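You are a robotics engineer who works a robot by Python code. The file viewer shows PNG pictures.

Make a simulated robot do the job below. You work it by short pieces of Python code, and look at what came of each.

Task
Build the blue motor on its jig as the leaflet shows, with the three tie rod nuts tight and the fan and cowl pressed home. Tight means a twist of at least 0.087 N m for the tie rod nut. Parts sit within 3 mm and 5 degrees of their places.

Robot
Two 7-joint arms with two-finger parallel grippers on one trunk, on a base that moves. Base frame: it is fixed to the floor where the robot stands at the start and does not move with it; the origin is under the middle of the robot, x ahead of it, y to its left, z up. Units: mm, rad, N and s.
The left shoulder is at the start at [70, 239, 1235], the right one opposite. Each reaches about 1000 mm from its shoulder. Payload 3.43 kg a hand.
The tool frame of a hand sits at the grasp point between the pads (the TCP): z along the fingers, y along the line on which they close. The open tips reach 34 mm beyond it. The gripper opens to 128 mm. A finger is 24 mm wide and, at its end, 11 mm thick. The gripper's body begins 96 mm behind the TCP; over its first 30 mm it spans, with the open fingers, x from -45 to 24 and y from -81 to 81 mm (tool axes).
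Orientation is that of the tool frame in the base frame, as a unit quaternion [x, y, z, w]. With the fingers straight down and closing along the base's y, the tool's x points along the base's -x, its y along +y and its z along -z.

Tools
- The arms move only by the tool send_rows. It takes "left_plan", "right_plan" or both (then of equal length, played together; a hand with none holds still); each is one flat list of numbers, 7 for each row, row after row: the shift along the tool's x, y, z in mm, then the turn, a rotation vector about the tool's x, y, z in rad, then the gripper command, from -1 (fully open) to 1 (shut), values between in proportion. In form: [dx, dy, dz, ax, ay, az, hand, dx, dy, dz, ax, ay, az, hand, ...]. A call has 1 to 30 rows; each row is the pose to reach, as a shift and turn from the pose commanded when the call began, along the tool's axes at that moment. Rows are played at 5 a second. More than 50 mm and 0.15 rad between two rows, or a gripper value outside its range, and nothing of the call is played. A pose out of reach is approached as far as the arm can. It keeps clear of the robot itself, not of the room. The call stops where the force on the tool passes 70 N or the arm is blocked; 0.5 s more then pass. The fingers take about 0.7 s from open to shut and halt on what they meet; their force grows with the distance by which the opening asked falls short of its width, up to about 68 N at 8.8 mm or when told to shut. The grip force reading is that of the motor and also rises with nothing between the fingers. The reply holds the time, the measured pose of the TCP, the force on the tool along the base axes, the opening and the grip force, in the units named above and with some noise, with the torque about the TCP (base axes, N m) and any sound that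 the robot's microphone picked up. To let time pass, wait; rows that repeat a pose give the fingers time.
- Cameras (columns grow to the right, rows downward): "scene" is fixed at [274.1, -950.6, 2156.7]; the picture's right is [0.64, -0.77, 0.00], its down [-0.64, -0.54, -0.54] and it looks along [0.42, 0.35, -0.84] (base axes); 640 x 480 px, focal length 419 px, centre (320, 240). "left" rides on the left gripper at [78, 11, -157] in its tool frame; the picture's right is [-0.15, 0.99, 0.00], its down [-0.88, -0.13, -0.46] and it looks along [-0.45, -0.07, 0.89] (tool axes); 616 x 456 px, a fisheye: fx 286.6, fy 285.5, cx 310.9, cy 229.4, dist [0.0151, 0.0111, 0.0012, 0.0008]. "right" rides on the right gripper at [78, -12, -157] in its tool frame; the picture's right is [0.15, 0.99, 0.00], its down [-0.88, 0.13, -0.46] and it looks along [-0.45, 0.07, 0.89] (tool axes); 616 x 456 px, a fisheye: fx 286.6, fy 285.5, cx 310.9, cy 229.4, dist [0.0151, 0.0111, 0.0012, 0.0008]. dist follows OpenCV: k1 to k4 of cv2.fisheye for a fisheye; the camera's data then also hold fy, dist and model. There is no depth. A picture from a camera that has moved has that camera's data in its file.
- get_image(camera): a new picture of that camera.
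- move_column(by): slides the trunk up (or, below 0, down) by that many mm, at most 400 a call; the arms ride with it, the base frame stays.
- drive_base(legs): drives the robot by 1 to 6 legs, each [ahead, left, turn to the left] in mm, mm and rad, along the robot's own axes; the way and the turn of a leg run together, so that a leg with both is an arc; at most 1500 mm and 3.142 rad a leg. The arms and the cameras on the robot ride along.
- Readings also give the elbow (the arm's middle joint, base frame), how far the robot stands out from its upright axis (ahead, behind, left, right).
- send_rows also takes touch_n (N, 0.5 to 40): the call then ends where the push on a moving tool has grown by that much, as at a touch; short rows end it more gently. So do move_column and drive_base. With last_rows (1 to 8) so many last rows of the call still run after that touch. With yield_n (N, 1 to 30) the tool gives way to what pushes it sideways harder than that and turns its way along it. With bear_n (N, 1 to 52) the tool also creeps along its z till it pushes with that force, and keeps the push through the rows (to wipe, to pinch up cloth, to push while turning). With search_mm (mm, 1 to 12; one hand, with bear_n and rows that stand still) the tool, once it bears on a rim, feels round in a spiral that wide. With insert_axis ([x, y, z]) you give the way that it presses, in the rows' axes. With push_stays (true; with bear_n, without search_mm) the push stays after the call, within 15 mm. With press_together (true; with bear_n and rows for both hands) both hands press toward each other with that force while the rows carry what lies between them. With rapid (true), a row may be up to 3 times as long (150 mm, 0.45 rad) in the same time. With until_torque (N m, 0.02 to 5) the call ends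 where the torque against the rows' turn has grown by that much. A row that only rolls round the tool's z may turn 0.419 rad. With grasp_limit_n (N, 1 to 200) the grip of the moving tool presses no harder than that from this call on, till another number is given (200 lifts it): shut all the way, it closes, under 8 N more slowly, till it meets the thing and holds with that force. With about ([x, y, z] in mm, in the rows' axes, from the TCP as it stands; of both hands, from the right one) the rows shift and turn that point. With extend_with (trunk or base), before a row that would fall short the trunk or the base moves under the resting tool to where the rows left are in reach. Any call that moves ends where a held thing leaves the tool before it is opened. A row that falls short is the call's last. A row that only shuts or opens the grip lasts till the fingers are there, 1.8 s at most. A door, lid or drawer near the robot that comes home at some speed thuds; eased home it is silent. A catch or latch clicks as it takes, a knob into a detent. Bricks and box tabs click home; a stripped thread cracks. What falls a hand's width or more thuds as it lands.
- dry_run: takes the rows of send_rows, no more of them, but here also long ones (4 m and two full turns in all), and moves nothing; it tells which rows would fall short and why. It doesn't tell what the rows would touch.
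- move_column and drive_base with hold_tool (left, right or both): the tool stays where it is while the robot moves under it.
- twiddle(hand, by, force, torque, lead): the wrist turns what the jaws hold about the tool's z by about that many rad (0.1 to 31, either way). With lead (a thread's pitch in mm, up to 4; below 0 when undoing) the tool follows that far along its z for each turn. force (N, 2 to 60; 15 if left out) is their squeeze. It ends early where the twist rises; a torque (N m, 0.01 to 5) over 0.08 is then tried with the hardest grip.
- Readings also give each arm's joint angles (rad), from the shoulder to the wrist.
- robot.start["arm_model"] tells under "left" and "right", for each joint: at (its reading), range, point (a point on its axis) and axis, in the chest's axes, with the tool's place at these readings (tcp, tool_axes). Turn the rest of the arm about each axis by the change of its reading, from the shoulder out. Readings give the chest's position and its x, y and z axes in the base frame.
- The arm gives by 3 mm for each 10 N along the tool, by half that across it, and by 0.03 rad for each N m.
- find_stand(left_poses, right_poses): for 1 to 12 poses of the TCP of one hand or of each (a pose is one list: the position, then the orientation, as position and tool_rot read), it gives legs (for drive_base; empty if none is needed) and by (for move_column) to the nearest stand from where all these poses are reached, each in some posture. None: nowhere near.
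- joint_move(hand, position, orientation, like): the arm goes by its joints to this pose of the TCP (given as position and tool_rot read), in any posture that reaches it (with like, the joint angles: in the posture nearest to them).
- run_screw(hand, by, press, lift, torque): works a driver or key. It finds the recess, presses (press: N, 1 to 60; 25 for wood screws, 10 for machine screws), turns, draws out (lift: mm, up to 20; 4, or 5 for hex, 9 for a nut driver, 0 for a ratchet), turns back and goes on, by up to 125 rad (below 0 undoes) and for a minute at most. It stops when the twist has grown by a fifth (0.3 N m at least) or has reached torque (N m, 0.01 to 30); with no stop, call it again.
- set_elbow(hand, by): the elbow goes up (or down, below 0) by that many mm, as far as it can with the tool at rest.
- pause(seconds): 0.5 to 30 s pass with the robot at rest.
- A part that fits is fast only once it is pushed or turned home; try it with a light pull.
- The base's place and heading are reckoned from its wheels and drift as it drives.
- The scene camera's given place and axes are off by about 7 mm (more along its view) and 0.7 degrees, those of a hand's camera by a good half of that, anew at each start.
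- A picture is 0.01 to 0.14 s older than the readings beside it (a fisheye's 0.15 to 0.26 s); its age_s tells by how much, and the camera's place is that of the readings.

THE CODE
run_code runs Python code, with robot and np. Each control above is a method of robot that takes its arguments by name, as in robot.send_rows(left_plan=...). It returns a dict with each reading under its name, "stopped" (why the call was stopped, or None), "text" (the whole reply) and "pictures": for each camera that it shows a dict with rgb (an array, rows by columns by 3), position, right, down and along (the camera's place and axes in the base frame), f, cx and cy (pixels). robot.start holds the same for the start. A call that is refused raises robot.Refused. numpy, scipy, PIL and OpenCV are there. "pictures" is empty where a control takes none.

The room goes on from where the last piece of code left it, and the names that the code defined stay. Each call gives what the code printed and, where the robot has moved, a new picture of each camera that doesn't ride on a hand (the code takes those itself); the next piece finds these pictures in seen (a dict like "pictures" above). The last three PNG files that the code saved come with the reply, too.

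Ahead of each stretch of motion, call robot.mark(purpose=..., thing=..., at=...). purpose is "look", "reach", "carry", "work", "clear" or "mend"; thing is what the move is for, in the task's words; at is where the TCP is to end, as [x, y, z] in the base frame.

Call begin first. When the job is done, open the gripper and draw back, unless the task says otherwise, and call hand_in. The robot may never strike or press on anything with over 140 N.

Request:
begin()

```text
The code runs in /workdir/runs/start0.
time_s: 0.0
left_position: [640.1, 114.7, 1154.7]
left_tool_rot: [0.0, 1.0, 0.0, -0.001]
left_wrist_force: [-0.3, 0.6, -0.1]
left_ft_torque: [-0.03, 0.02, -0.04]
left_opening: 127.9
left_grip_force: 0.1
left_joint angles: [1.672, 0.431, -1.293, 1.534, -1.489, 1.89, -2.012]
left_elbow: [469.8, 388.8, 1286.2]
right_position: [466.8, -234.9, 1100.1]
right_tool_rot: [0.0, 1.0, 0.0, -0.001]
right_wrist_force: [0.5, 0.3, 0.1]
right_ft_torque: [0.02, 0.02, 0.0]
right_opening: 127.7
right_grip_force: 0.0
right_joint angles: [1.861, 0.895, -1.611, 2.227, 1.824, -1.607, 1.333]
right_elbow: [351.0, -553.7, 1321.1]
trunk travel left (down, up): [-716.0, 224.0]
robot x, y, heading: [-0.1, -0.8, 0.001]
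stands out: [693.0, 299.0, 469.0, 625.0]
chest position: [5.8, -1.0, 1236.5]
chest axes: [[1.0, 0.0, -0.0043], [0.0, 1.0, 0.0007], [0.0043, -0.0007, 1.0]]
at 0 s; pictures: scene
```

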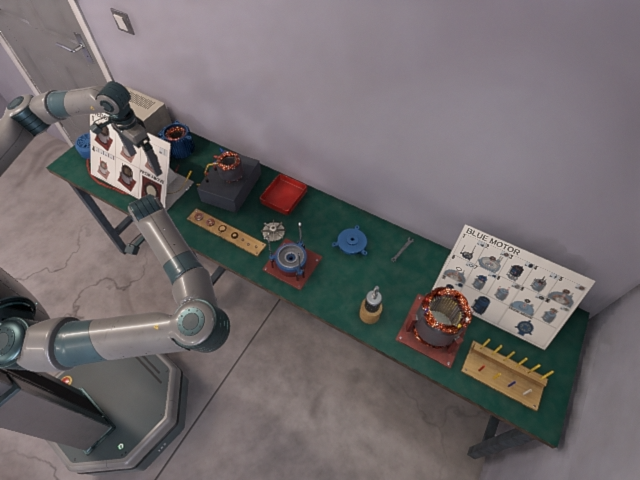

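```python
from PIL import Image
import cv2, json
def save(p,name,scale=1,crop=None):
    a=p['rgb'] if isinstance(p,dict) else p
    im=Image.fromarray(a.astype(np.uint8))
    if crop: im=im.crop(crop)
    if scale!=1: im=im.resize((int(im.width*scale),int(im.height*scale)),Image.LANCZOS)
    im.save(name)
print(robot.start.keys())
print(robot.start['arm_model'])
s=robot.get_image(camera='scene'); print(s['text'])
sc=s['pictures']['scene']
print({k:v for k,v in sc.items() if k!='rgb'})
l=robot.get_image(camera='left')['pictures']['left']; r=robot.get_image(camera='right')['pictures']['right']
print({k:v for k,v in l.items() if k!='rgb'})
save(sc,'sc.png',3,(40,60,400,330)); save(l,'l.png',2); save(r,'r.png',2)
```

```text
dict_keys(['stopped', 'text', 'time_s', 'left_position', 'left_tool_rot', 'left_wrist_force', 'left_ft_torque', 'left_opening', 'left_grip_force', 'left_joint angles', 'left_elbow', 'right_position', 'right_tool_rot', 'right_wrist_force', 'right_ft_torque', 'right_opening', 'right_grip_force', 'right_joint angles', 'right_elbow', 'trunk travel left (down, up)', 'robot x, y, heading', 'stands out', 'chest position', 'chest axes', 'pictures', 'arm_model'])
{'left': {'at': [1.6722, 0.4304, -1.29346, 1.53484, -1.48877, 1.89089, -2.01167], 'range': [[-1.15192, 2.96706], [-0.40143, 2.56563], [-2.56563, 2.56563], [0.03491, 2.51327], [-2.86234, 2.86234], [-2.00713, 2.00713], [-3.00197, 3.00197]], 'point': [[64.7, 164.1, 0.5], [64.7, 240.3, 0.5], [180.9, 293.9, 12.8], [463.9, 390.5, 51.7], [536.3, 312.7, 88.7], [628.5, 116.3, 161.6], [628.9, 116.2, 106.6]], 'axis': [[0.0, -1.0, 0.0007], [-0.1054, 0.0007, 0.9944], [-0.9037, -0.4173, -0.0955], [0.215, -0.2494, -0.9442], [-0.4025, 0.8583, -0.3183], [0.9044, 0.4265, 0.0065], [-0.0075, 0.0007, 1.0]], 'slides': [False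, False, False, False, False, False, False], 'tcp': [630.2, 116.1, -74.4], 'tool_axes': [[-1.0, 0.0003, -0.0075], [0.0003, 1.0, -0.0007], [0.0075, -0.0007, -1.0]]}, 'right': {'at': [1.86017, 0.89588, -1.61042, 2.22791, 1.82439, -1.60745, 1.33308], 'range': [[-1.15192, 2.96706], [-0.40143, 2.56563], [-2.56563, 2.56563], [0.03491, 2.51327], [-2.86234, 2.86234], [-2.00713, 2.00713], [-3.00197, 3.00197]], 'point': [[64.7, -162.5, 0.8], [64.7, -238.6, 0.8], [141.6, -339.0, 24.1], [345.7, -552.7, 84.6], [401.6, -455.8, 97.1], [455.3, -233.5, 105.7], [455.8, -233.5, 50.7]], 'axis': [[0.0, -1.0, 0.0007], [0.2895, -0.0006, -0.9572], [0.5981, -0.7806, 0.1814], [-0.2596, 0.0254, 0.9654], [0.235, 0.9713, 0.0376], [0.9719, -0.2355, 0.0077], [0.0077, -0.0008, -1.0]], 'slides': [False, False, False, False, False, False, False], 'tcp': [457.2, -233.7, -130.3], 'tool_axes': [[-1.0, -0.0001, -0.0077], [-0.0001, 1.0, -0.0008], [0.0077, -0.0008, -1.0]]}}
taken
{'position': array([ 274.1, -950.6, 2156.7]), 'right': array([ 0.6431, -0.7658,  0.    ]), 'down': array([-0.6422, -0.5393, -0.5447]), 'along': array([ 0.4171,  0.3503, -0.8386]), 'f': 418.6, 'cx': 320.0, 'cy': 240.0, 'age_s': 0.04}
{'position': array([ 562.7,  127. , 1311.9]), 'right': array([0.1461, 0.9893, 0.0017]), 'down': array([ 0.8813, -0.1308,  0.4541]), 'along': array([ 0.4495, -0.0649, -0.8909]), 'f': 286.6, 'cx': 310.9, 'cy': 229.4, 'fy': 285.5, 'dist': array([0.0151, 0.0111, 0.0012, 0.0008]), 'model': 'fisheye', 'age_s': 0.247}
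at 0 s; pictures: sc.png, l.png, r.png
```

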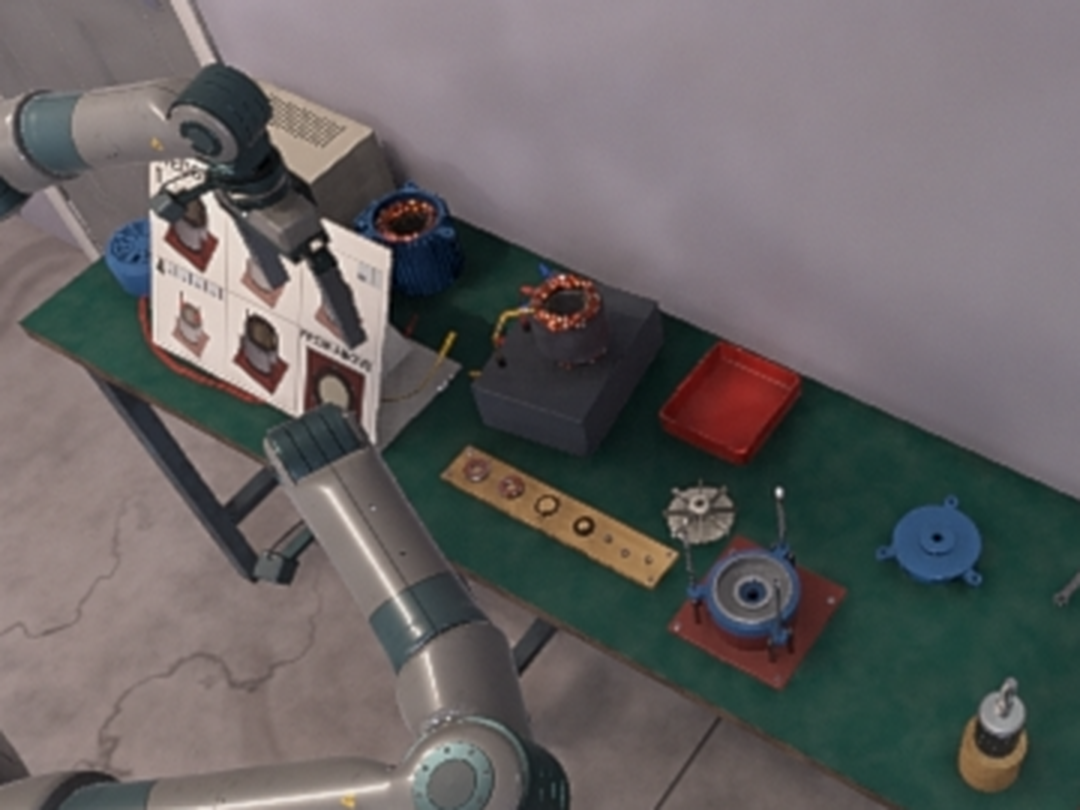

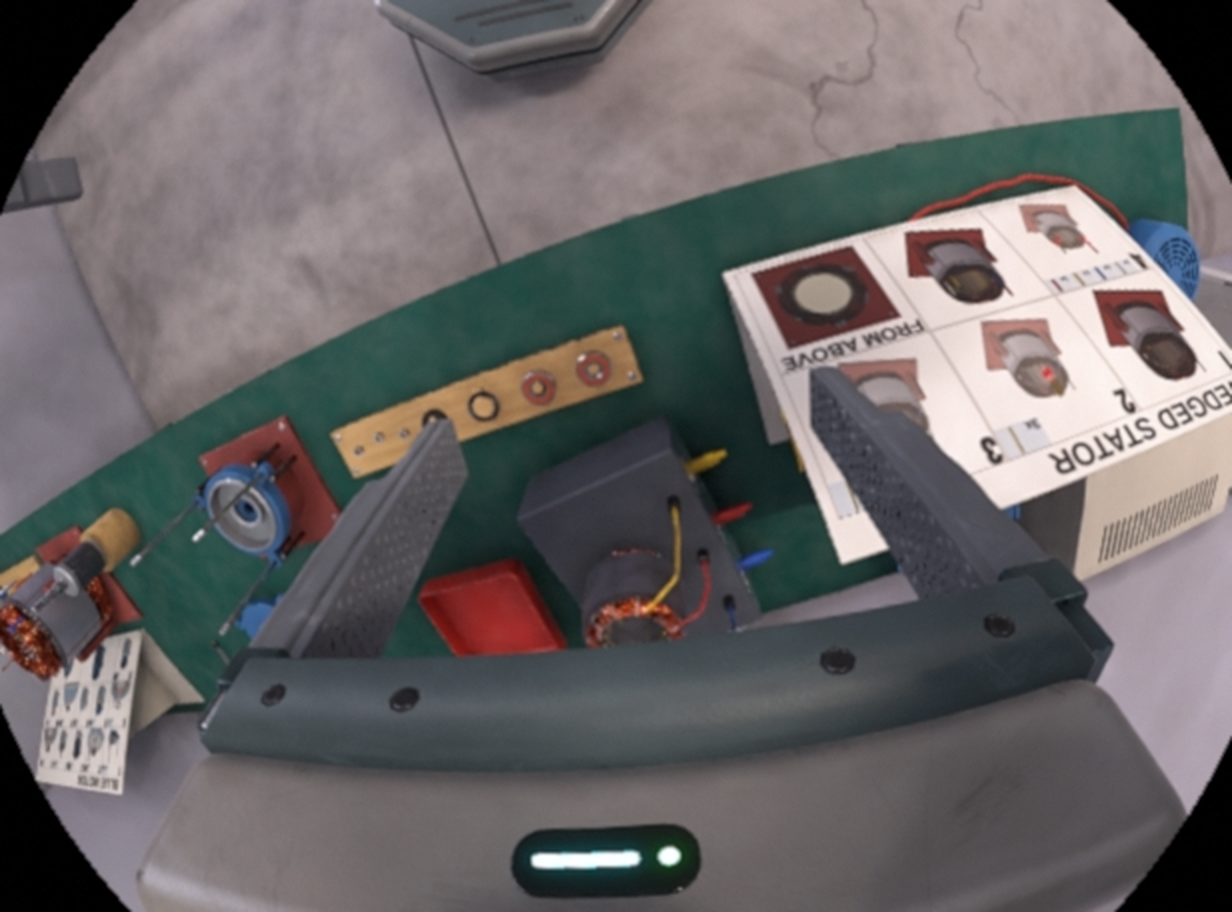

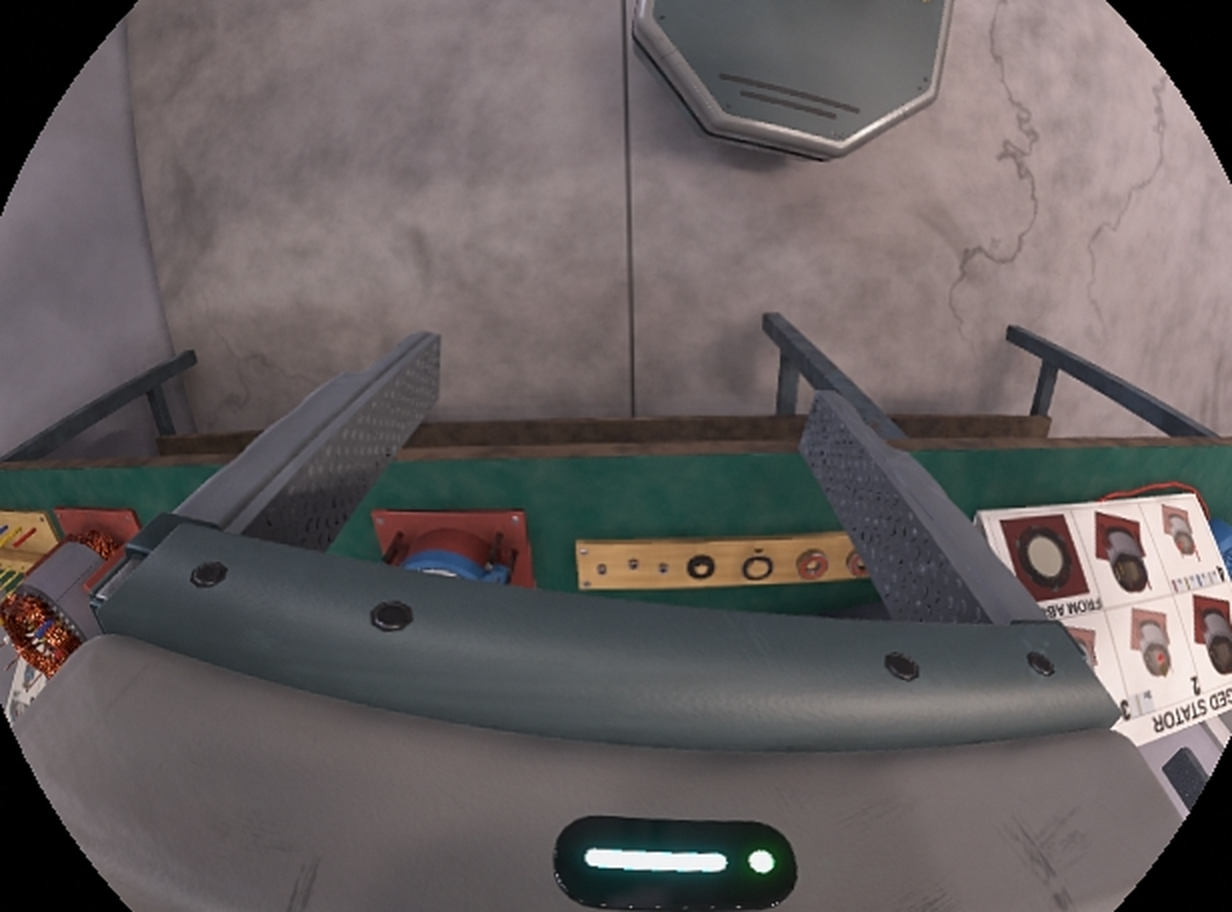

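```python
def avg(cam,n=8):
    ps=[robot.get_image(camera=cam)['pictures'][cam] for i in range(n)]
    p=dict(ps[-1]); p['rgb']=np.mean([q['rgb'].astype(float) for q in ps],0)
    for k in ['position','right','down','along']: p[k]=np.mean([q[k] for q in ps],0)
    return p
sc=avg('scene',16)
save(sc,'a.png',7,(425,215,605,355))
save(sc,'b.png',6,(240,190,440,350))
print(robot.get_image(camera='scene').get('time_s'))
```

```text
None
at 0 s; pictures: a.png, b.png
```

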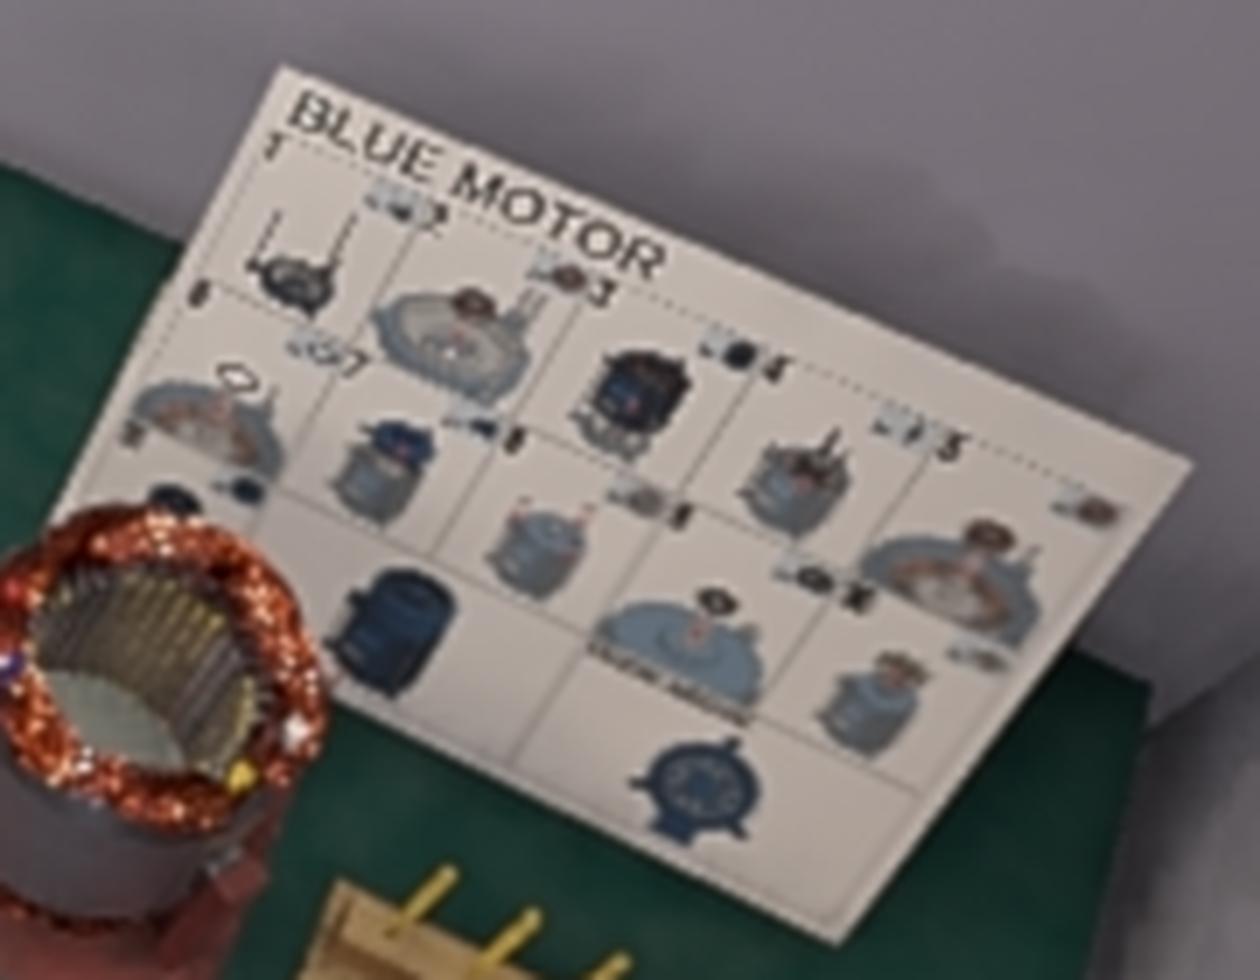

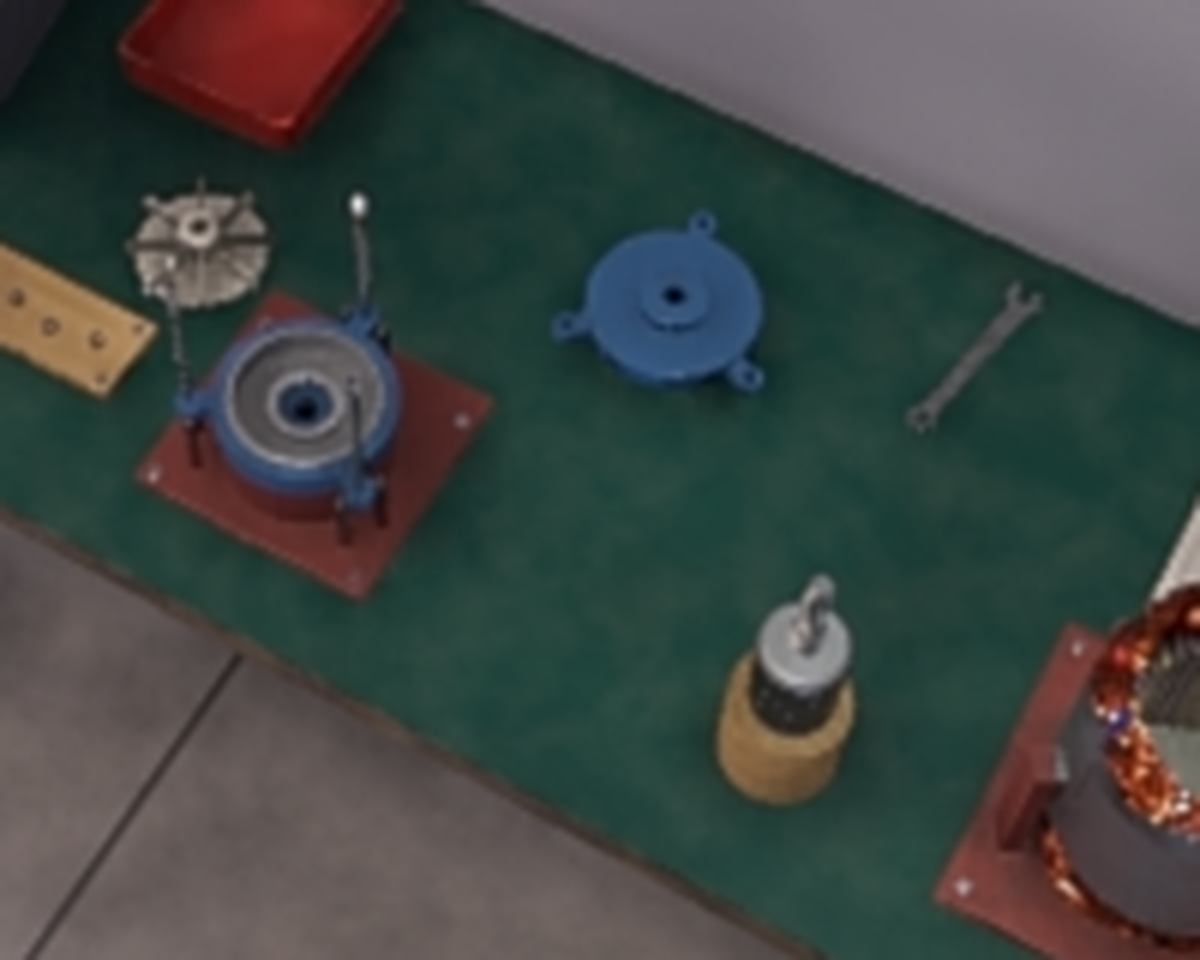

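```python
from scipy.spatial.transform import Rotation as R, Slerp
from scipy.optimize import least_squares
np.set_printoptions(precision=2,suppress=True,linewidth=160)
def ray(p,u,v):
    x=(u-p['cx'])/p['f']; y=(v-p['cy'])/p.get('fy',p['f'])
    if p.get('model')=='fisheye':
        td=np.hypot(x,y); k=p['dist']; t=td
        for i in range(20):
            t=t-(t*(1+k[0]*t**2+k[1]*t**4+k[2]*t**6+k[3]*t**8)-td)/(1+3*k[0]*t**2+5*k[1]*t**4+7*k[2]*t**6+9*k[3]*t**8)
        s=np.sin(t)/max(td,1e-9); d=np.array([x*s,y*s,np.cos(t)])
    else: d=np.array([x,y,1.])
    d=d[0]*p['right']+d[1]*p['down']+d[2]*p['along']
    return np.array(p['position'],float),d/np.linalg.norm(d)
def proj(p,X):
    X=np.asarray(X,float); D=X-p['position']
    x=D@p['right']; y=D@p['down']; z=D@p['along']
    if p.get('model')=='fisheye':
        rr=np.hypot(x,y); t=np.arctan2(rr,z); k=p['dist']
        td=t*(1+k[0]*t**2+k[1]*t**4+k[2]*t**6+k[3]*t**8)
        return np.stack([p['cx']+p['f']*td*x/np.maximum(rr,1e-9),p['cy']+p['fy']*td*y/np.maximum(rr,1e-9)],-1)
    return np.stack([p['cx']+p['f']*x/z,p['cy']+p['f']*y/z],-1)
def onz(p,u,v,z):
    o,d=ray(p,u,v); return o+d*(z-o[2])/d[2]
def tri(*obs):
    A=np.zeros((3,3));b=np.zeros(3);rs=[]
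    for p,u,v in obs:
        o,d=ray(p,u,v); M=np.eye(3)-np.outer(d,d); A+=M;b+=M@o; rs.append((o,M))
    X=np.linalg.solve(A,b); return X,np.array([np.linalg.norm(M@(X-o)) for o,M in rs])
def ortho(p,cx,cy,z,half,res=0.25,name=None,grid=10):
    # top view: up = +x, left = +y
    n=int(2*half/res); i=(np.arange(n)+.5)*res-half
    Y=cy-i[None,:]+0*i[:,None]; X=cx-i[:,None]+0*i[None,:]
    uv=proj(p,np.stack([X,Y,np.full_like(X,z)],-1)).astype(np.float32)
    im=cv2.remap(np.clip(p['rgb'],0,255).astype(np.uint8),uv[...,0],uv[...,1],cv2.INTER_CUBIC)
    if grid:
        o=im.copy()
        for g in np.arange(np.ceil((cx-half)/grid)*grid,cx+half,grid):
            r_=int((cx+half-g)/res); cv2.line(o,(0,r_),(n,r_),(255,255,0),1); cv2.putText(im,'%d'%g,(0,r_),0,.4,(255,255,255));cv2.putText(o,'%d'%g,(0,r_),0,.4,(255,255,255))
        for g in np.arange(np.ceil((cy-half)/grid)*grid,cy+half,grid):
            c_=int((cy+half-g)/res); cv2.line(o,(c_,0),(c_,n),(255,255,0),1); cv2.putText(im,'%d'%g,(c_,12),0,.4,(255,255,255));cv2.putText(o,'%d'%g,(c_,12),0,.4,(255,255,255))
        im=cv2.addWeighted(im,.75,o,.25,0)
    if name: Image.fromarray(im).save(name)
    return im
l0=avg('left',8); r0=avg('right',8)
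# jig screws
print(tri((sc,240+153/6-.5,190+474/6-.5),(l0,282/2-.25,427/2-.25),(r0,515/2-.25,519/2-.25)))
print(tri((sc,240+353/6-.5,190+578/6-.5),(r0,385/2-.25,517/2-.25)))
# board corner
print(tri((sc,240+105/6-.5,190+396/6-.5),(l0,332/2,433/2),(r0,577/2,541/2)))
print(tri((sc,240+159/6-.5,190+328/6-.5),(l0,355/2,477/2),(r0,579/2,590/2)))
save(sc,'a.png',7,(60,80,230,210))
save(l0,'b.png',6,(80,150,340,300))
save(r0,'c.png',6,(270,250,460,310))
```

```text
(array([ 730.96, -300.84,  765.87]), array([ 7.38,  6.93, 11.94]))
(array([ 747.06, -446.82,  774.79]), array([9.68, 9.68]))
(array([ 752.32, -235.08,  762.62]), array([ 7.21,  5.7 , 11.09]))
(array([ 812.63, -225.84,  765.74]), array([5.78, 3.62, 8.23]))
at 0 s; pictures: a.png, b.png, c.png
```

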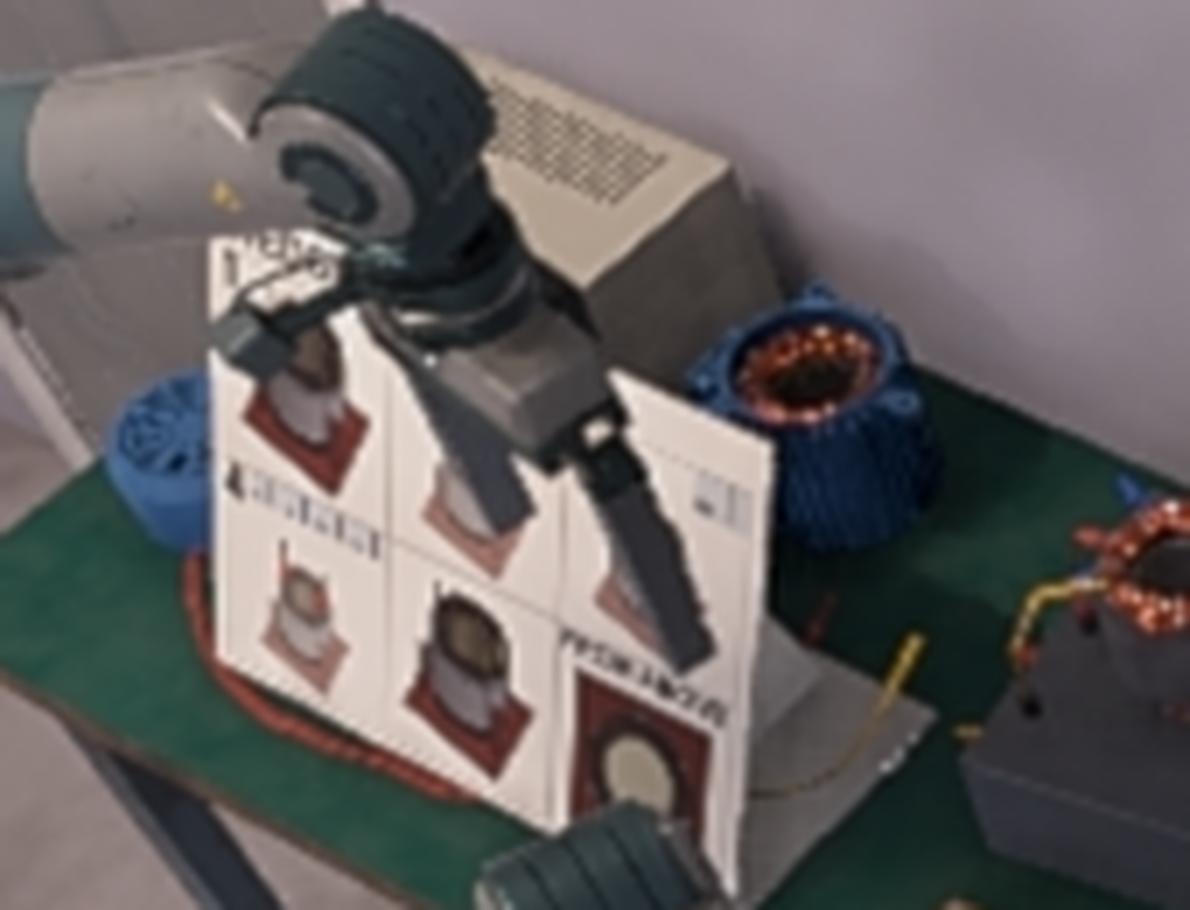

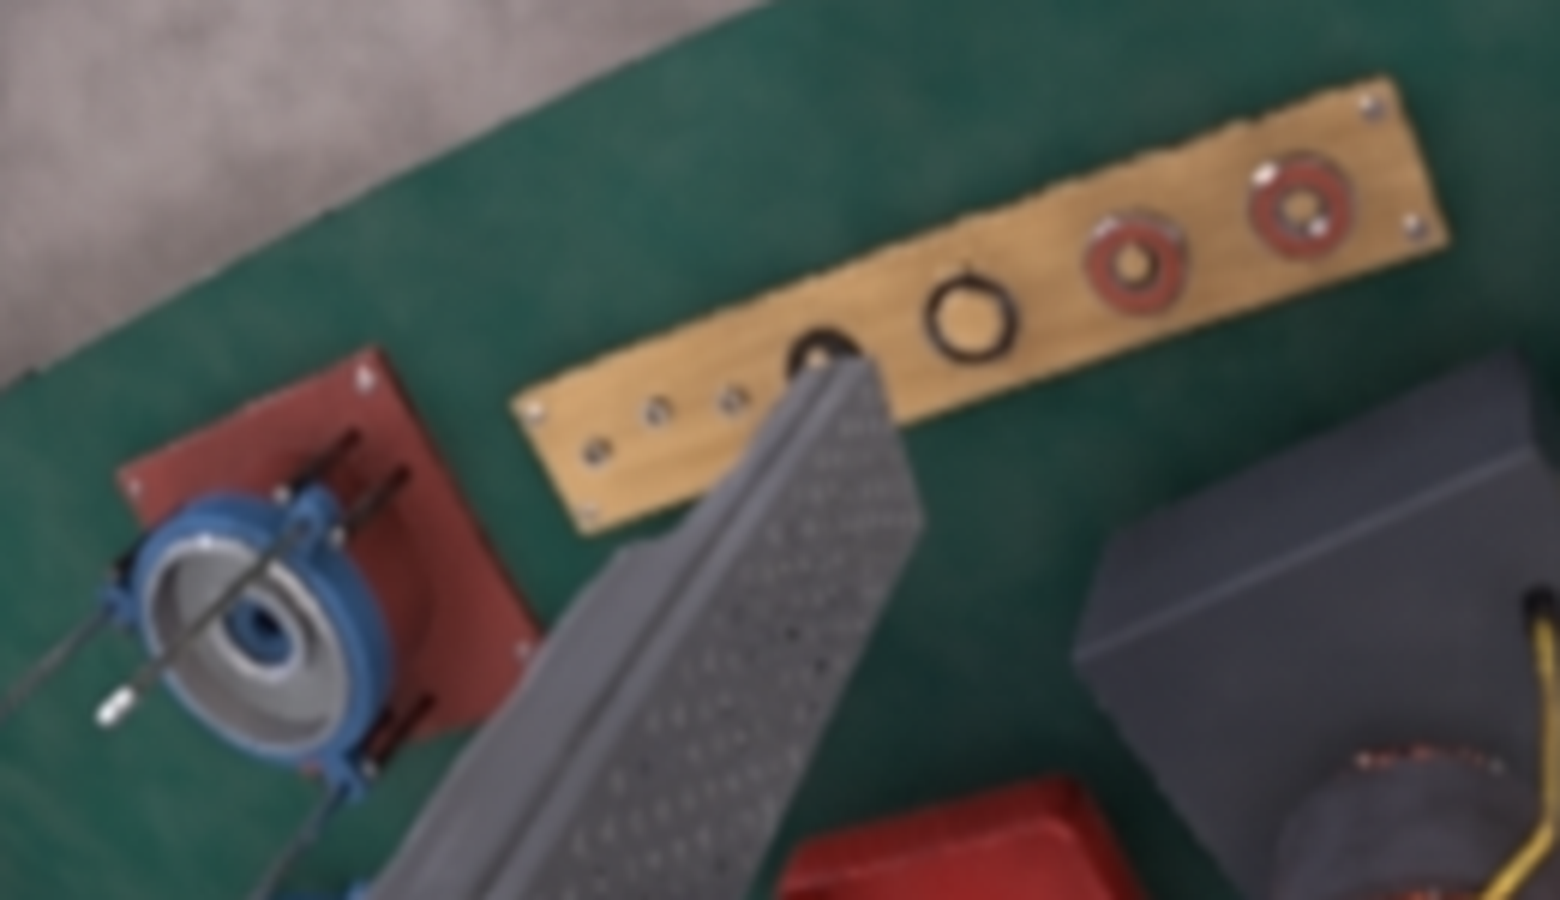

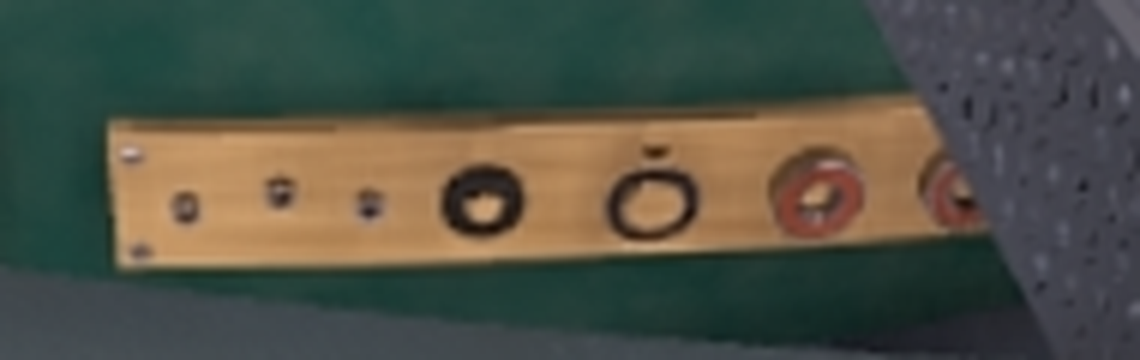

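```python
zt=760
for n,(u,v,z) in dict(jig=(290.5,257,830),fan=(273,231,765),shield=(352,239,780),rotor=(370,314,760),spanner=(403,249,760),housing=(181,151,760),cowl=(88,153,760),
   leafBL=(430,290,760),leafBR=(545,350,760),leafTL=(465,224,950),leafTR=(595,281,950),
   tFL=(47,167,760),tFR=(556,446,760),tBR=(590,313,760),tBL=(195,133,760),wedBL=(91,174,760),wedBR=(165,208,760),big=(440,330,760),bear1=(198,217,775),bear2=(210,222,775)).items():
    print(n,onz(sc,u,v,z))
print(tri((sc,595,281),(l0,124/2,795/2)), tri((sc,465,224),(l0,124/2,795/2)),tri((sc,595,281),(l0,36/2,778/2)))
print('wedged top right',tri((sc,60+775/7,80+443/7),(l0,843/2,563/2)))
print('wedged bot right',tri((sc,60+735/7,80+905/7),(l0,724/2,273/2),(r0,977/2,511/2)))
im=ortho(sc,900,-250,760,1150,res=1.5,grid=100)
Image.fromarray(im[400:1000]).save('a.png')
```

```text
jig [ 806.95 -361.23  830.  ]
fan [ 877.81 -196.8   765.  ]
shield [1043.26 -468.77  780.  ]
rotor [ 842.39 -706.35  760.  ]
spanner [1145.99 -643.66  760.  ]
housing [931.29 439.27 760.  ]
cowl [647.92 756.91 760.  ]
leafBL [1061.41 -819.77  760.  ]
leafBR [ 1119.19 -1239.46   760.  ]
leafTL [1254.49 -794.71  950.  ]
leafTR [ 1324.86 -1228.77   950.  ]
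tFL [480.11 822.08 760.  ]
tFR [  859.25 -1388.35   760.  ]
tBR [ 1351.12 -1306.2    760.  ]
tBL [1051.4   480.98  760.  ]
wedBL [583.12 634.53 760.  ]
wedBR [673.79 232.52 760.  ]
big [ 951.3  -928.95  760.  ]
bear1 [726.8  79.9 775. ]
bear2 [741.44  23.54 775.  ]
(array([ 1468.15, -1240.19,   855.95]), array([49.33, 49.33])) (array([1206.56, -801.51, 1015.52]), array([4.32, 4.32])) (array([ 1275.46, -1214.6 ,  1010.15]), array([2.33, 2.33]))
wedged top right (array([ 809.71,  241.45, 1020.72]), array([0.12, 0.12]))
wedged bot right (array([656.59, 216.21, 763.79]), array([12.06,  3.29, 10.42]))
at 0 s; pictures: a.png
```

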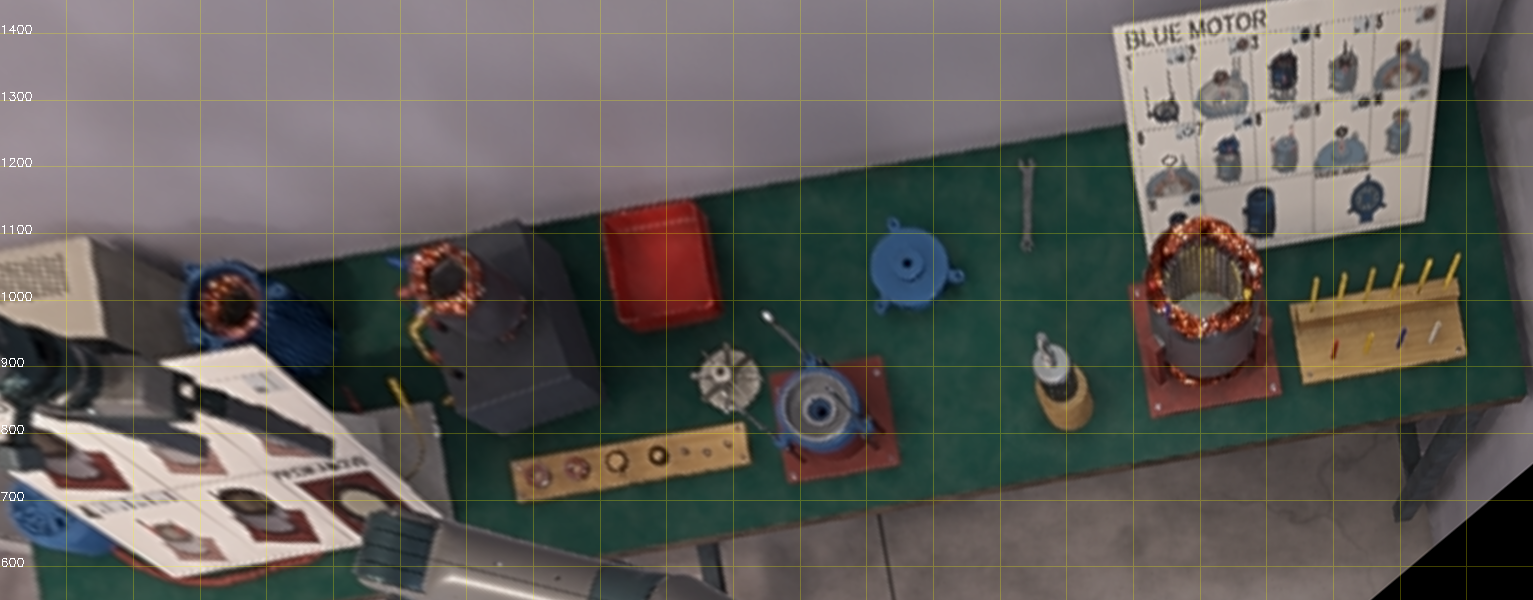

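```python
TH=0.168
RW=R.from_euler('z',TH).as_matrix()
def W(X): return np.asarray(X,float)@RW      # base -> bench
def B(X): return np.asarray(X,float)@RW.T    # bench -> base
print('base front',tri((r0,415,79),(l0,297,26),(sc,186,381)), tri((r0,358,68),(l0,241,38),(sc,183,427)))
for z in (0,100,200): print(z,onz(r0,415,79,z),onz(sc,186,381,z),onz(sc,183,427,z))
print('mid foot',W(onz(r0,385,158,30)),'left foot',W(onz(r0,506,165,30)),'right',W(onz(r0,96,177,30)))
print('edge',[W(onz(r0,u,v,760)) for u,v in [(100,229),(300,228),(560,222)]],[W(onz(l0,u,v,760)) for u,v in [(80,213),(250,131),(500,61)]])
def Rdown(yaw=0):  # yaw relative to the bench
    return R.from_euler('z',TH+yaw)*R.from_quat([0,1,0,0])
def pose(w,yaw=0): return list(B(w))+list(Rdown(yaw).as_quat())
print(robot.find_stand(left_poses=[pose([991,277,880]),pose([991,277,1150]),pose([765,638,810]),pose([735,-491,1100]),pose([735,-491,950])],
   right_poses=[pose([735,-491,830]),pose([730,-43,790]),pose([712,-837,900]),pose([950,-636,790]),pose([735,-491,1150])])['text'])
```

```text
base front (array([ 229.53,  115.21, -155.08]), array([119.73,  21.68, 124.79])) (array([ 175.53, -126.27, -187.56]), array([96.66, 52.72, 86.96]))
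0 [231.95 187.68   0.  ] [263.38 -77.46   0.  ] [ 114.11 -232.96    0.  ]
100 [244.32 153.13 100.  ] [ 263.87 -117.94  100.  ] [ 121.52 -266.23  100.  ]
200 [256.69 118.58 200.  ] [ 264.37 -158.43  200.  ] [ 128.94 -299.51  200.  ]
mid foot [619.7   15.71  30.  ] left foot [623.11 675.83  30.  ] right [  628.65 -1456.2     30.  ]
edge [array([ 582.8 , -808.48,  760.  ]), array([ 591.45, -333.83,  760.  ]), array([588.01, 318.25, 760.  ])] [array([ 609.02, -617.75,  760.  ]), array([ 604.68, -100.46,  760.  ]), array([592.61, 436.94, 760.  ])]
legs: None
by: None
at 0 s; pictures: scene
```

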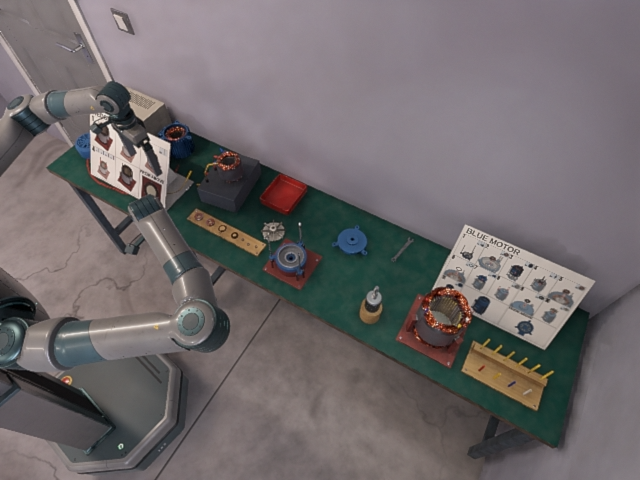

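```python
AM=robot.start['arm_model']
def fk(h,q,full=False):
    m=AM[h]; Rr=np.eye(3); t=np.zeros(3); pts=[]
    for i in range(7):
        a=np.array(m['axis'][i]); a=a/np.linalg.norm(a); p=np.array(m['point'][i])
        pts.append(Rr@p+t)
        Ri=R.from_rotvec(a*(q[i]-m['at'][i])).as_matrix()
        t=Rr@(p-Ri@p)+t; Rr=Rr@Ri
    P=Rr@np.array(m['tcp'])+t; Ro=Rr@np.array(m['tool_axes']).T
    return (P,Ro,pts) if full else (P,Ro)
def ik(h,P,Ro,q0=None,w=1e-2):
    m=AM[h]; rg=np.array(m['range']); q0=np.array(m['at'] if q0 is None else q0)
    q0=np.clip(q0,rg[:,0]+.031,rg[:,1]-.031)
    def f(q):
        p,r=fk(h,q); return np.r_[p-P,300*R.from_matrix(r@Ro.T).as_rotvec(),w*100*(q-q0)]
    s=least_squares(f,q0,bounds=(rg[:,0]+.03,rg[:,1]-.03),max_nfev=60)
    return s.x,np.linalg.norm(s.fun[:6])
Rd0=R.from_quat([0,1,0,0])
def test(stand,zc,items):
    for h,w,yaw in items:
        P=np.array(w)-[stand[0]+6,stand[1],zc]; q,e=ik(h,P,(R.from_euler('z',yaw)*Rd0).as_matrix())
        print(h,w,yaw,'err %.1f'%e,q,'elbow',fk(h,q,True)[2][3]+[stand[0]+6,stand[1],zc])
items=[('left',[991,277,880],0),('left',[991,277,1120],0),('left',[765,638,810],0),('left',[735,-491,1120],0),('left',[735,-491,950],0),('left',[730,-43,790],0),
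('right',[735,-491,830],0),('right',[730,-43,790],0),('right',[712,-837,900],0),('right',[950,-636,790],0),('right',[735,-491,1200],0)]
for st in [(270,-100),(250,-350)]:
    print(st); test(st,1236,items)
for h in AM:
    p=np.array(AM[h]['point']); print(np.linalg.norm(p[3]-p[1]),np.linalg.norm(p[5]-p[3]))
```

```text
(270, -100)
left [991, 277, 880] 0 err 0.0 [ 1.32  0.71 -1.45  1.17 -1.73  1.46 -2.68] elbow [ 676.91  395.52 1156.62]
left [991, 277, 1120] 0 err 0.0 [ 1.64  0.71 -1.36  1.17 -1.62  1.84 -2.68] elbow [ 685.77  394.04 1269.5 ]
left [765, 638, 810] 0 err 53.1 [ 1.67  1.33 -2.28  1.39 -1.57  0.95 -2.97] elbow [ 467.18  550.75 1228.1 ]
left [735, -491, 1120] 0 err 85.0 [ 1.85 -0.37 -1.57  1.24 -1.3   1.39 -1.53] elbow [ 712.2   -45.52 1346.02]
left [735, -491, 950] 0 err 84.5 [ 1.43 -0.37 -1.57  1.27 -1.72  1.41 -1.5 ] elbow [ 724.34  -45.64 1183.56]
left [730, -43, 790] 0 err 0.0 [ 1.07  0.44 -1.57  1.98 -2.07  1.56 -1.59] elbow [ 693.48  292.69 1044.43]
right [735, -491, 830] 0 err 0.0 [ 1.43  1.18 -1.92  2.06  1.29 -1.19  0.95] elbow [ 529.19 -723.05 1200.76]
right [730, -43, 790] 0 err 0.0 [ 1.29  0.15 -1.84  1.8   1.23 -1.35  1.73] elbow [ 750.61 -369.46 1111.76]
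right [712, -837, 900] 0 err 0.0 [ 1.58  1.52 -1.87  1.4   1.62 -1.29 -0.12] elbow [ 394.65 -764.81 1228.09]
right [950, -636, 790] 0 err 0.0 [ 1.32  0.85 -1.76  0.96  1.65 -1.17  0.11] elbow [ 637.31 -638.51 1154.93]
right [735, -491, 1200] 0 err 0.0 [ 2.    1.18 -1.53  2.02  1.93 -1.89  0.91] elbow [ 516.72 -721.7  1319.83]
(250, -350)
left [991, 277, 880] 0 err 65.6 [ 1.47  0.88 -1.77  0.92 -1.57  1.24 -2.97] elbow [ 615.94  200.21 1199.96]
left [991, 277, 1120] 0 err 71.0 [ 1.8   0.9  -1.7   0.96 -1.57  1.62 -2.97] elbow [ 604.08  206.76 1300.42]
left [765, 638, 810] 0 err 183.7 [ 1.66  1.26 -2.54  1.03 -1.6   0.64 -2.97] elbow [ 470.93  292.55 1223.69]
left [735, -491, 1120] 0 err 0.0 [ 1.65 -0.05 -1.34  1.63 -1.47  1.79 -1.44] elbow [ 744.9  -161.59 1280.11]
left [735, -491, 950] 0 err 0.0 [ 1.37 -0.03 -1.48  1.67 -1.76  1.68 -1.46] elbow [ 739.92 -154.37 1153.92]
left [730, -43, 790] 0 err 0.0 [ 1.09  0.99 -1.57  2.03 -1.99  1.34 -2.05] elbow [ 553.13  230.85 1115.83]
right [735, -491, 830] 0 err 0.0 [ 1.37  0.62 -1.83  2.05  1.25 -1.33  1.49] elbow [ 679.32 -811.68 1157.75]
right [730, -43, 790] 0 err 22.8 [ 1.09 -0.37 -1.57  1.09  1.09 -1.48  1.48] elbow [ 664.8  -402.82 1058.77]
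right [712, -837, 900] 0 err 0.0 [ 1.57  1.38 -1.87  2.    1.45 -1.31  0.64] elbow [  432.4  -1003.43  1228.18]
right [950, -636, 790] 0 err 0.0 [ 1.36  0.59 -1.81  1.23  1.53 -1.18  0.66] elbow [ 684.56 -801.72 1154.28]
right [735, -491, 1200] 0 err 0.0 [ 1.99  0.63 -1.54  2.02  2.   -1.67  1.41] elbow [ 652.96 -815.49 1387.7 ]
429.58365890708643 338.16683752254596
429.70018617636185 338.1508686962079
at 0 s; pictures: none, as the robot has not moved
```

```python
PICS={}
def snap(cam,name,n=6):
    p=avg(cam,n); PICS[name]=p; p['cam']=cam; return p
def brief(r,hs=('left','right')):
    global last
    last=r
    print('t',r.get('time_s'),'stopped:',r.get('stopped'))
    for h in hs:
        if h+'_position' in r:
            e=(R.from_euler('z',-TH)*R.from_quat(r[h+'_tool_rot'])*Rd0.inv()).as_euler('xyz',degrees=True)
            print(h,'W',W(r[h+'_position']),'rpy',e,'F',W(r[h+'_wrist_force']),'T',W(r[h+'_ft_torque']),'open',r[h+'_opening'],'grip',r[h+'_grip_force'],'q',np.array(r[h+'_joint angles']))
tg=B([270,-250,0]); leg=R.from_euler('z',-TH/2).apply(tg)
robot.mark(purpose='reach',thing='the jig and the parts of the blue motor',at=list(B([737,-485,1100])))
r=robot.drive_base(legs=[[float(leg[0]),float(leg[1]),TH]])
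print(r['text']); brief(r)
save(snap('right','r1'),'a.png',2); save(snap('left','l1'),'b.png',2)
```

```text
time_s: 2.8
left_position: [915.8, 25.9, 1154.1]
left_tool_rot: [-0.087, 0.996, 0.0, -0.002]
left_wrist_force: [-0.1, 0.8, -0.7]
left_ft_torque: [-0.02, 0.03, -0.02]
left_opening: 127.9
left_grip_force: 0.2
left_joint angles: [1.672, 0.428, -1.295, 1.531, -1.489, 1.892, -2.014]
left_elbow: [698.0, 266.2, 1286.4]
right_position: [804.2, -349.7, 1099.6]
right_tool_rot: [-0.087, 0.996, 0.0, -0.002]
right_wrist_force: [0.6, 0.6, 0.0]
right_ft_torque: [0.0, -0.01, 0.01]
right_opening: 127.7
right_grip_force: 0.1
right_joint angles: [1.859, 0.895, -1.611, 2.227, 1.826, -1.607, 1.332]
right_elbow: [747.1, -681.2, 1316.6]
trunk travel left (down, up): [-715.0, 225.0]
robot x, y, heading: [302.8, -201.5, 0.177]
stands out: [695.0, 299.0, 468.0, 625.0]
chest position: [309.8, -197.0, 1234.8]
chest axes: [[0.9847, 0.1741, -0.0049], [-0.1741, 0.9847, 0.0011], [0.005, -0.0002, 1.0]]
t 2.8 stopped: None
left W [ 907.24 -127.6  1154.1 ] rpy [0.02 0.23 0.36] F [ 0.04  0.81 -0.7 ] T [-0.01  0.03 -0.02] open 127.9 grip 0.2 q [ 1.67  0.43 -1.29  1.53 -1.49  1.89 -2.01]
right W [ 734.4  -479.25 1099.6 ] rpy [0.02 0.23 0.36] F [0.69 0.49 0.  ] T [-0.   -0.01  0.01] open 127.7 grip 0.1 q [ 1.86  0.9  -1.61  2.23  1.83 -1.61  1.33]
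at 3 s; pictures: scene, a.png, b.png
```

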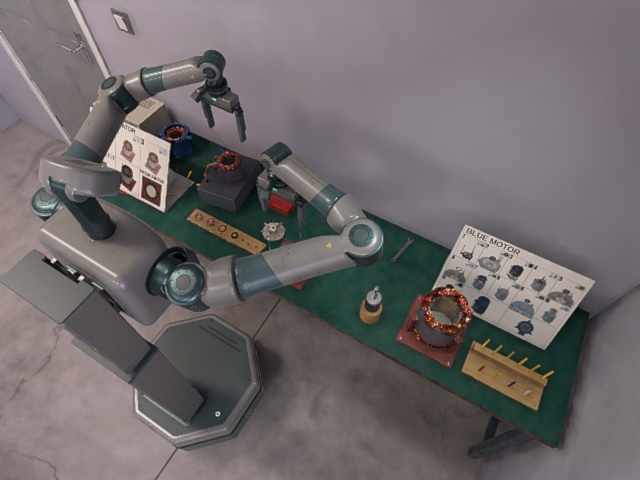

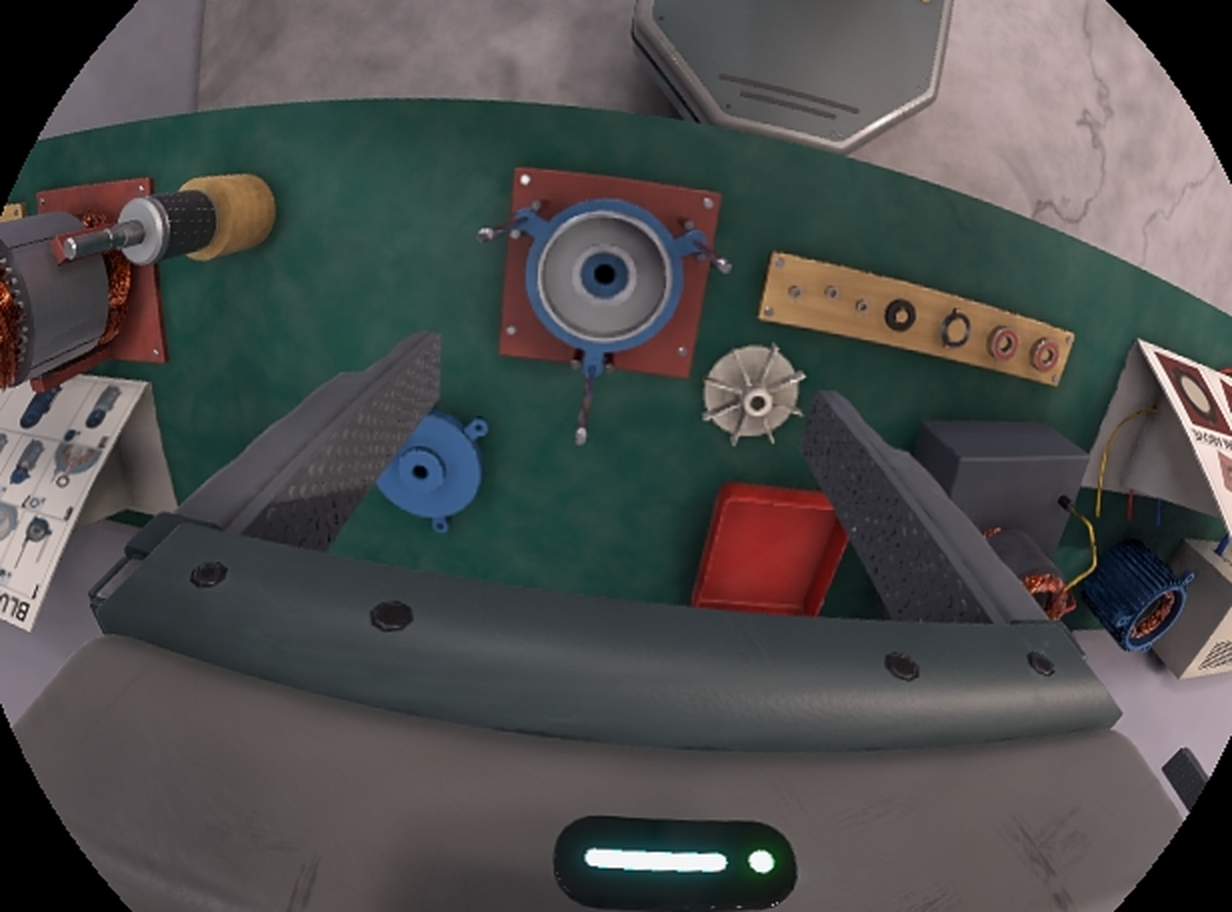

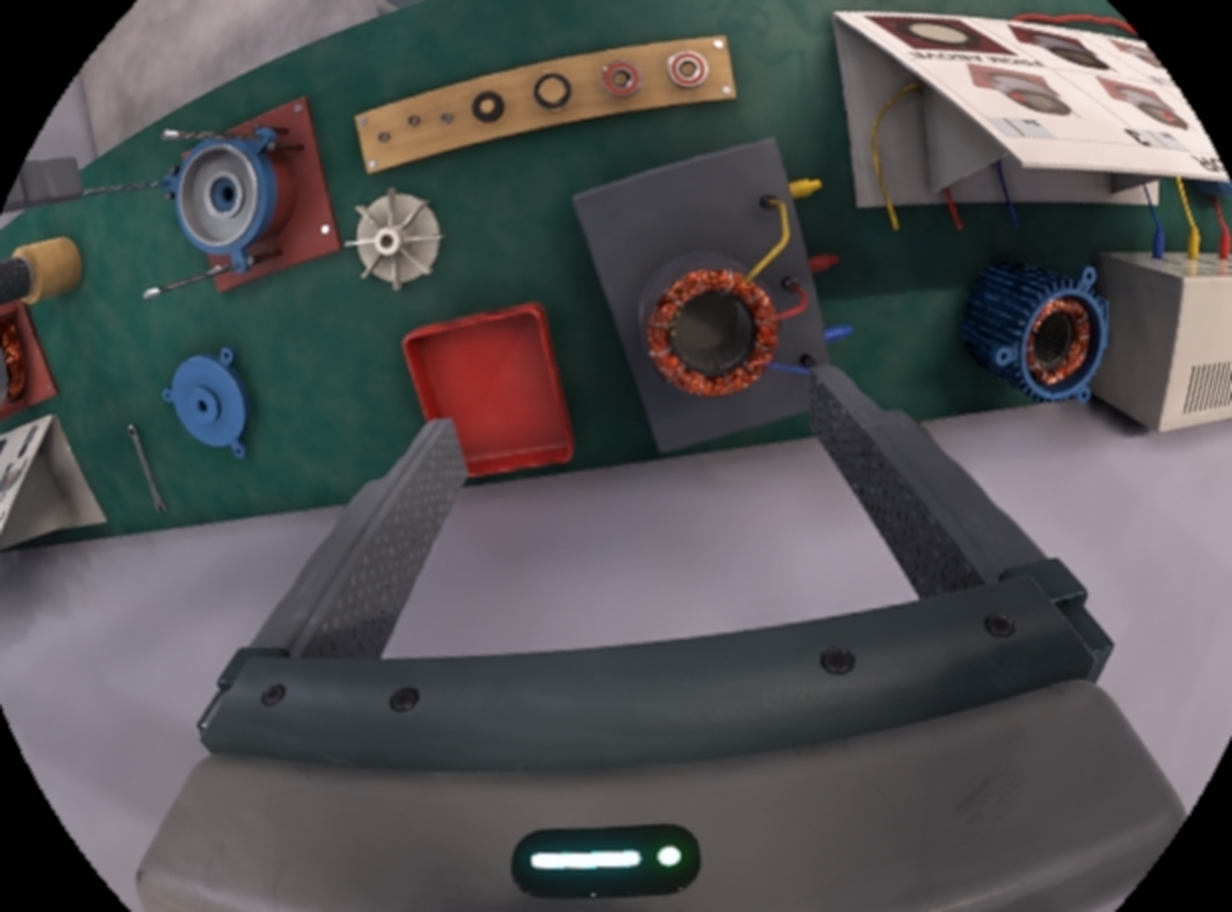

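```python
g=robot.get_image(camera='right'); print(g.keys())
ps=[robot.get_image(camera='right')['pictures']['right'] for i in range(5)]
for p in ps: print(p['position'],np.round(p['along'],4).tolist(),np.round(p['right'],4).tolist())
print(last['right_position'],last['right_tool_rot'],last['pictures'].keys())
def camR(p):
    M=np.stack([p['right'],p['down'],p['along']],1); U,_,Vt=np.linalg.svd(M); return U@Vt
for h,n,n0 in (('right','r1',r0),('left','l1',l0)):
    for rd,p in ((last,PICS[n]),(robot.start,n0)):
        Rt=R.from_quat(rd[h+'_tool_rot']).as_matrix()
        print(h,Rt.T@(p['position']-rd[h+'_position']),np.round(Rt.T@camR(p),4).T.tolist())
```

```text
dict_keys(['stopped', 'text', 'taken', 'pictures'])
[ 729.  -375.1 1256.2] [0.4309, 0.1445, -0.8907] [-0.3162, 0.9487, 0.0009]
[ 729.  -375.1 1256.2] [0.4309, 0.1445, -0.8907] [-0.3162, 0.9487, 0.0009]
[ 729.  -375.1 1256.2] [0.4309, 0.1445, -0.8907] [-0.3162, 0.9487, 0.0009]
[ 729.  -375.1 1256.2] [0.4309, 0.1445, -0.8907] [-0.3162, 0.9487, 0.0009]
[ 729.  -375.1 1256.2] [0.4309, 0.1445, -0.8907] [-0.3162, 0.9487, 0.0009]
[804.2, -349.7, 1099.6] [-0.087, 0.996, 0.0, -0.002] dict_keys([])
right [  79.09  -11.92 -156.29] [[0.1469, 0.9892, -0.0], [-0.8793, 0.1306, -0.458], [-0.453, 0.0673, 0.889]]
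right [  79.71  -11.6  -156.44] [[0.1457, 0.9893, -0.001], [-0.8798, 0.1291, -0.4575], [-0.4525, 0.0675, 0.8892]]
left [  78.45   11.93 -157.18] [[-0.1463, 0.9892, -0.0017], [-0.8804, -0.131, -0.4558], [-0.4511, -0.0652, 0.8901]]
left [  77.71   12.3  -157.04] [[-0.146, 0.9893, -0.0019], [-0.8804, -0.1309, -0.4559], [-0.4513, -0.0649, 0.89]]
at 3 s; pictures: none, as the robot has not moved
```

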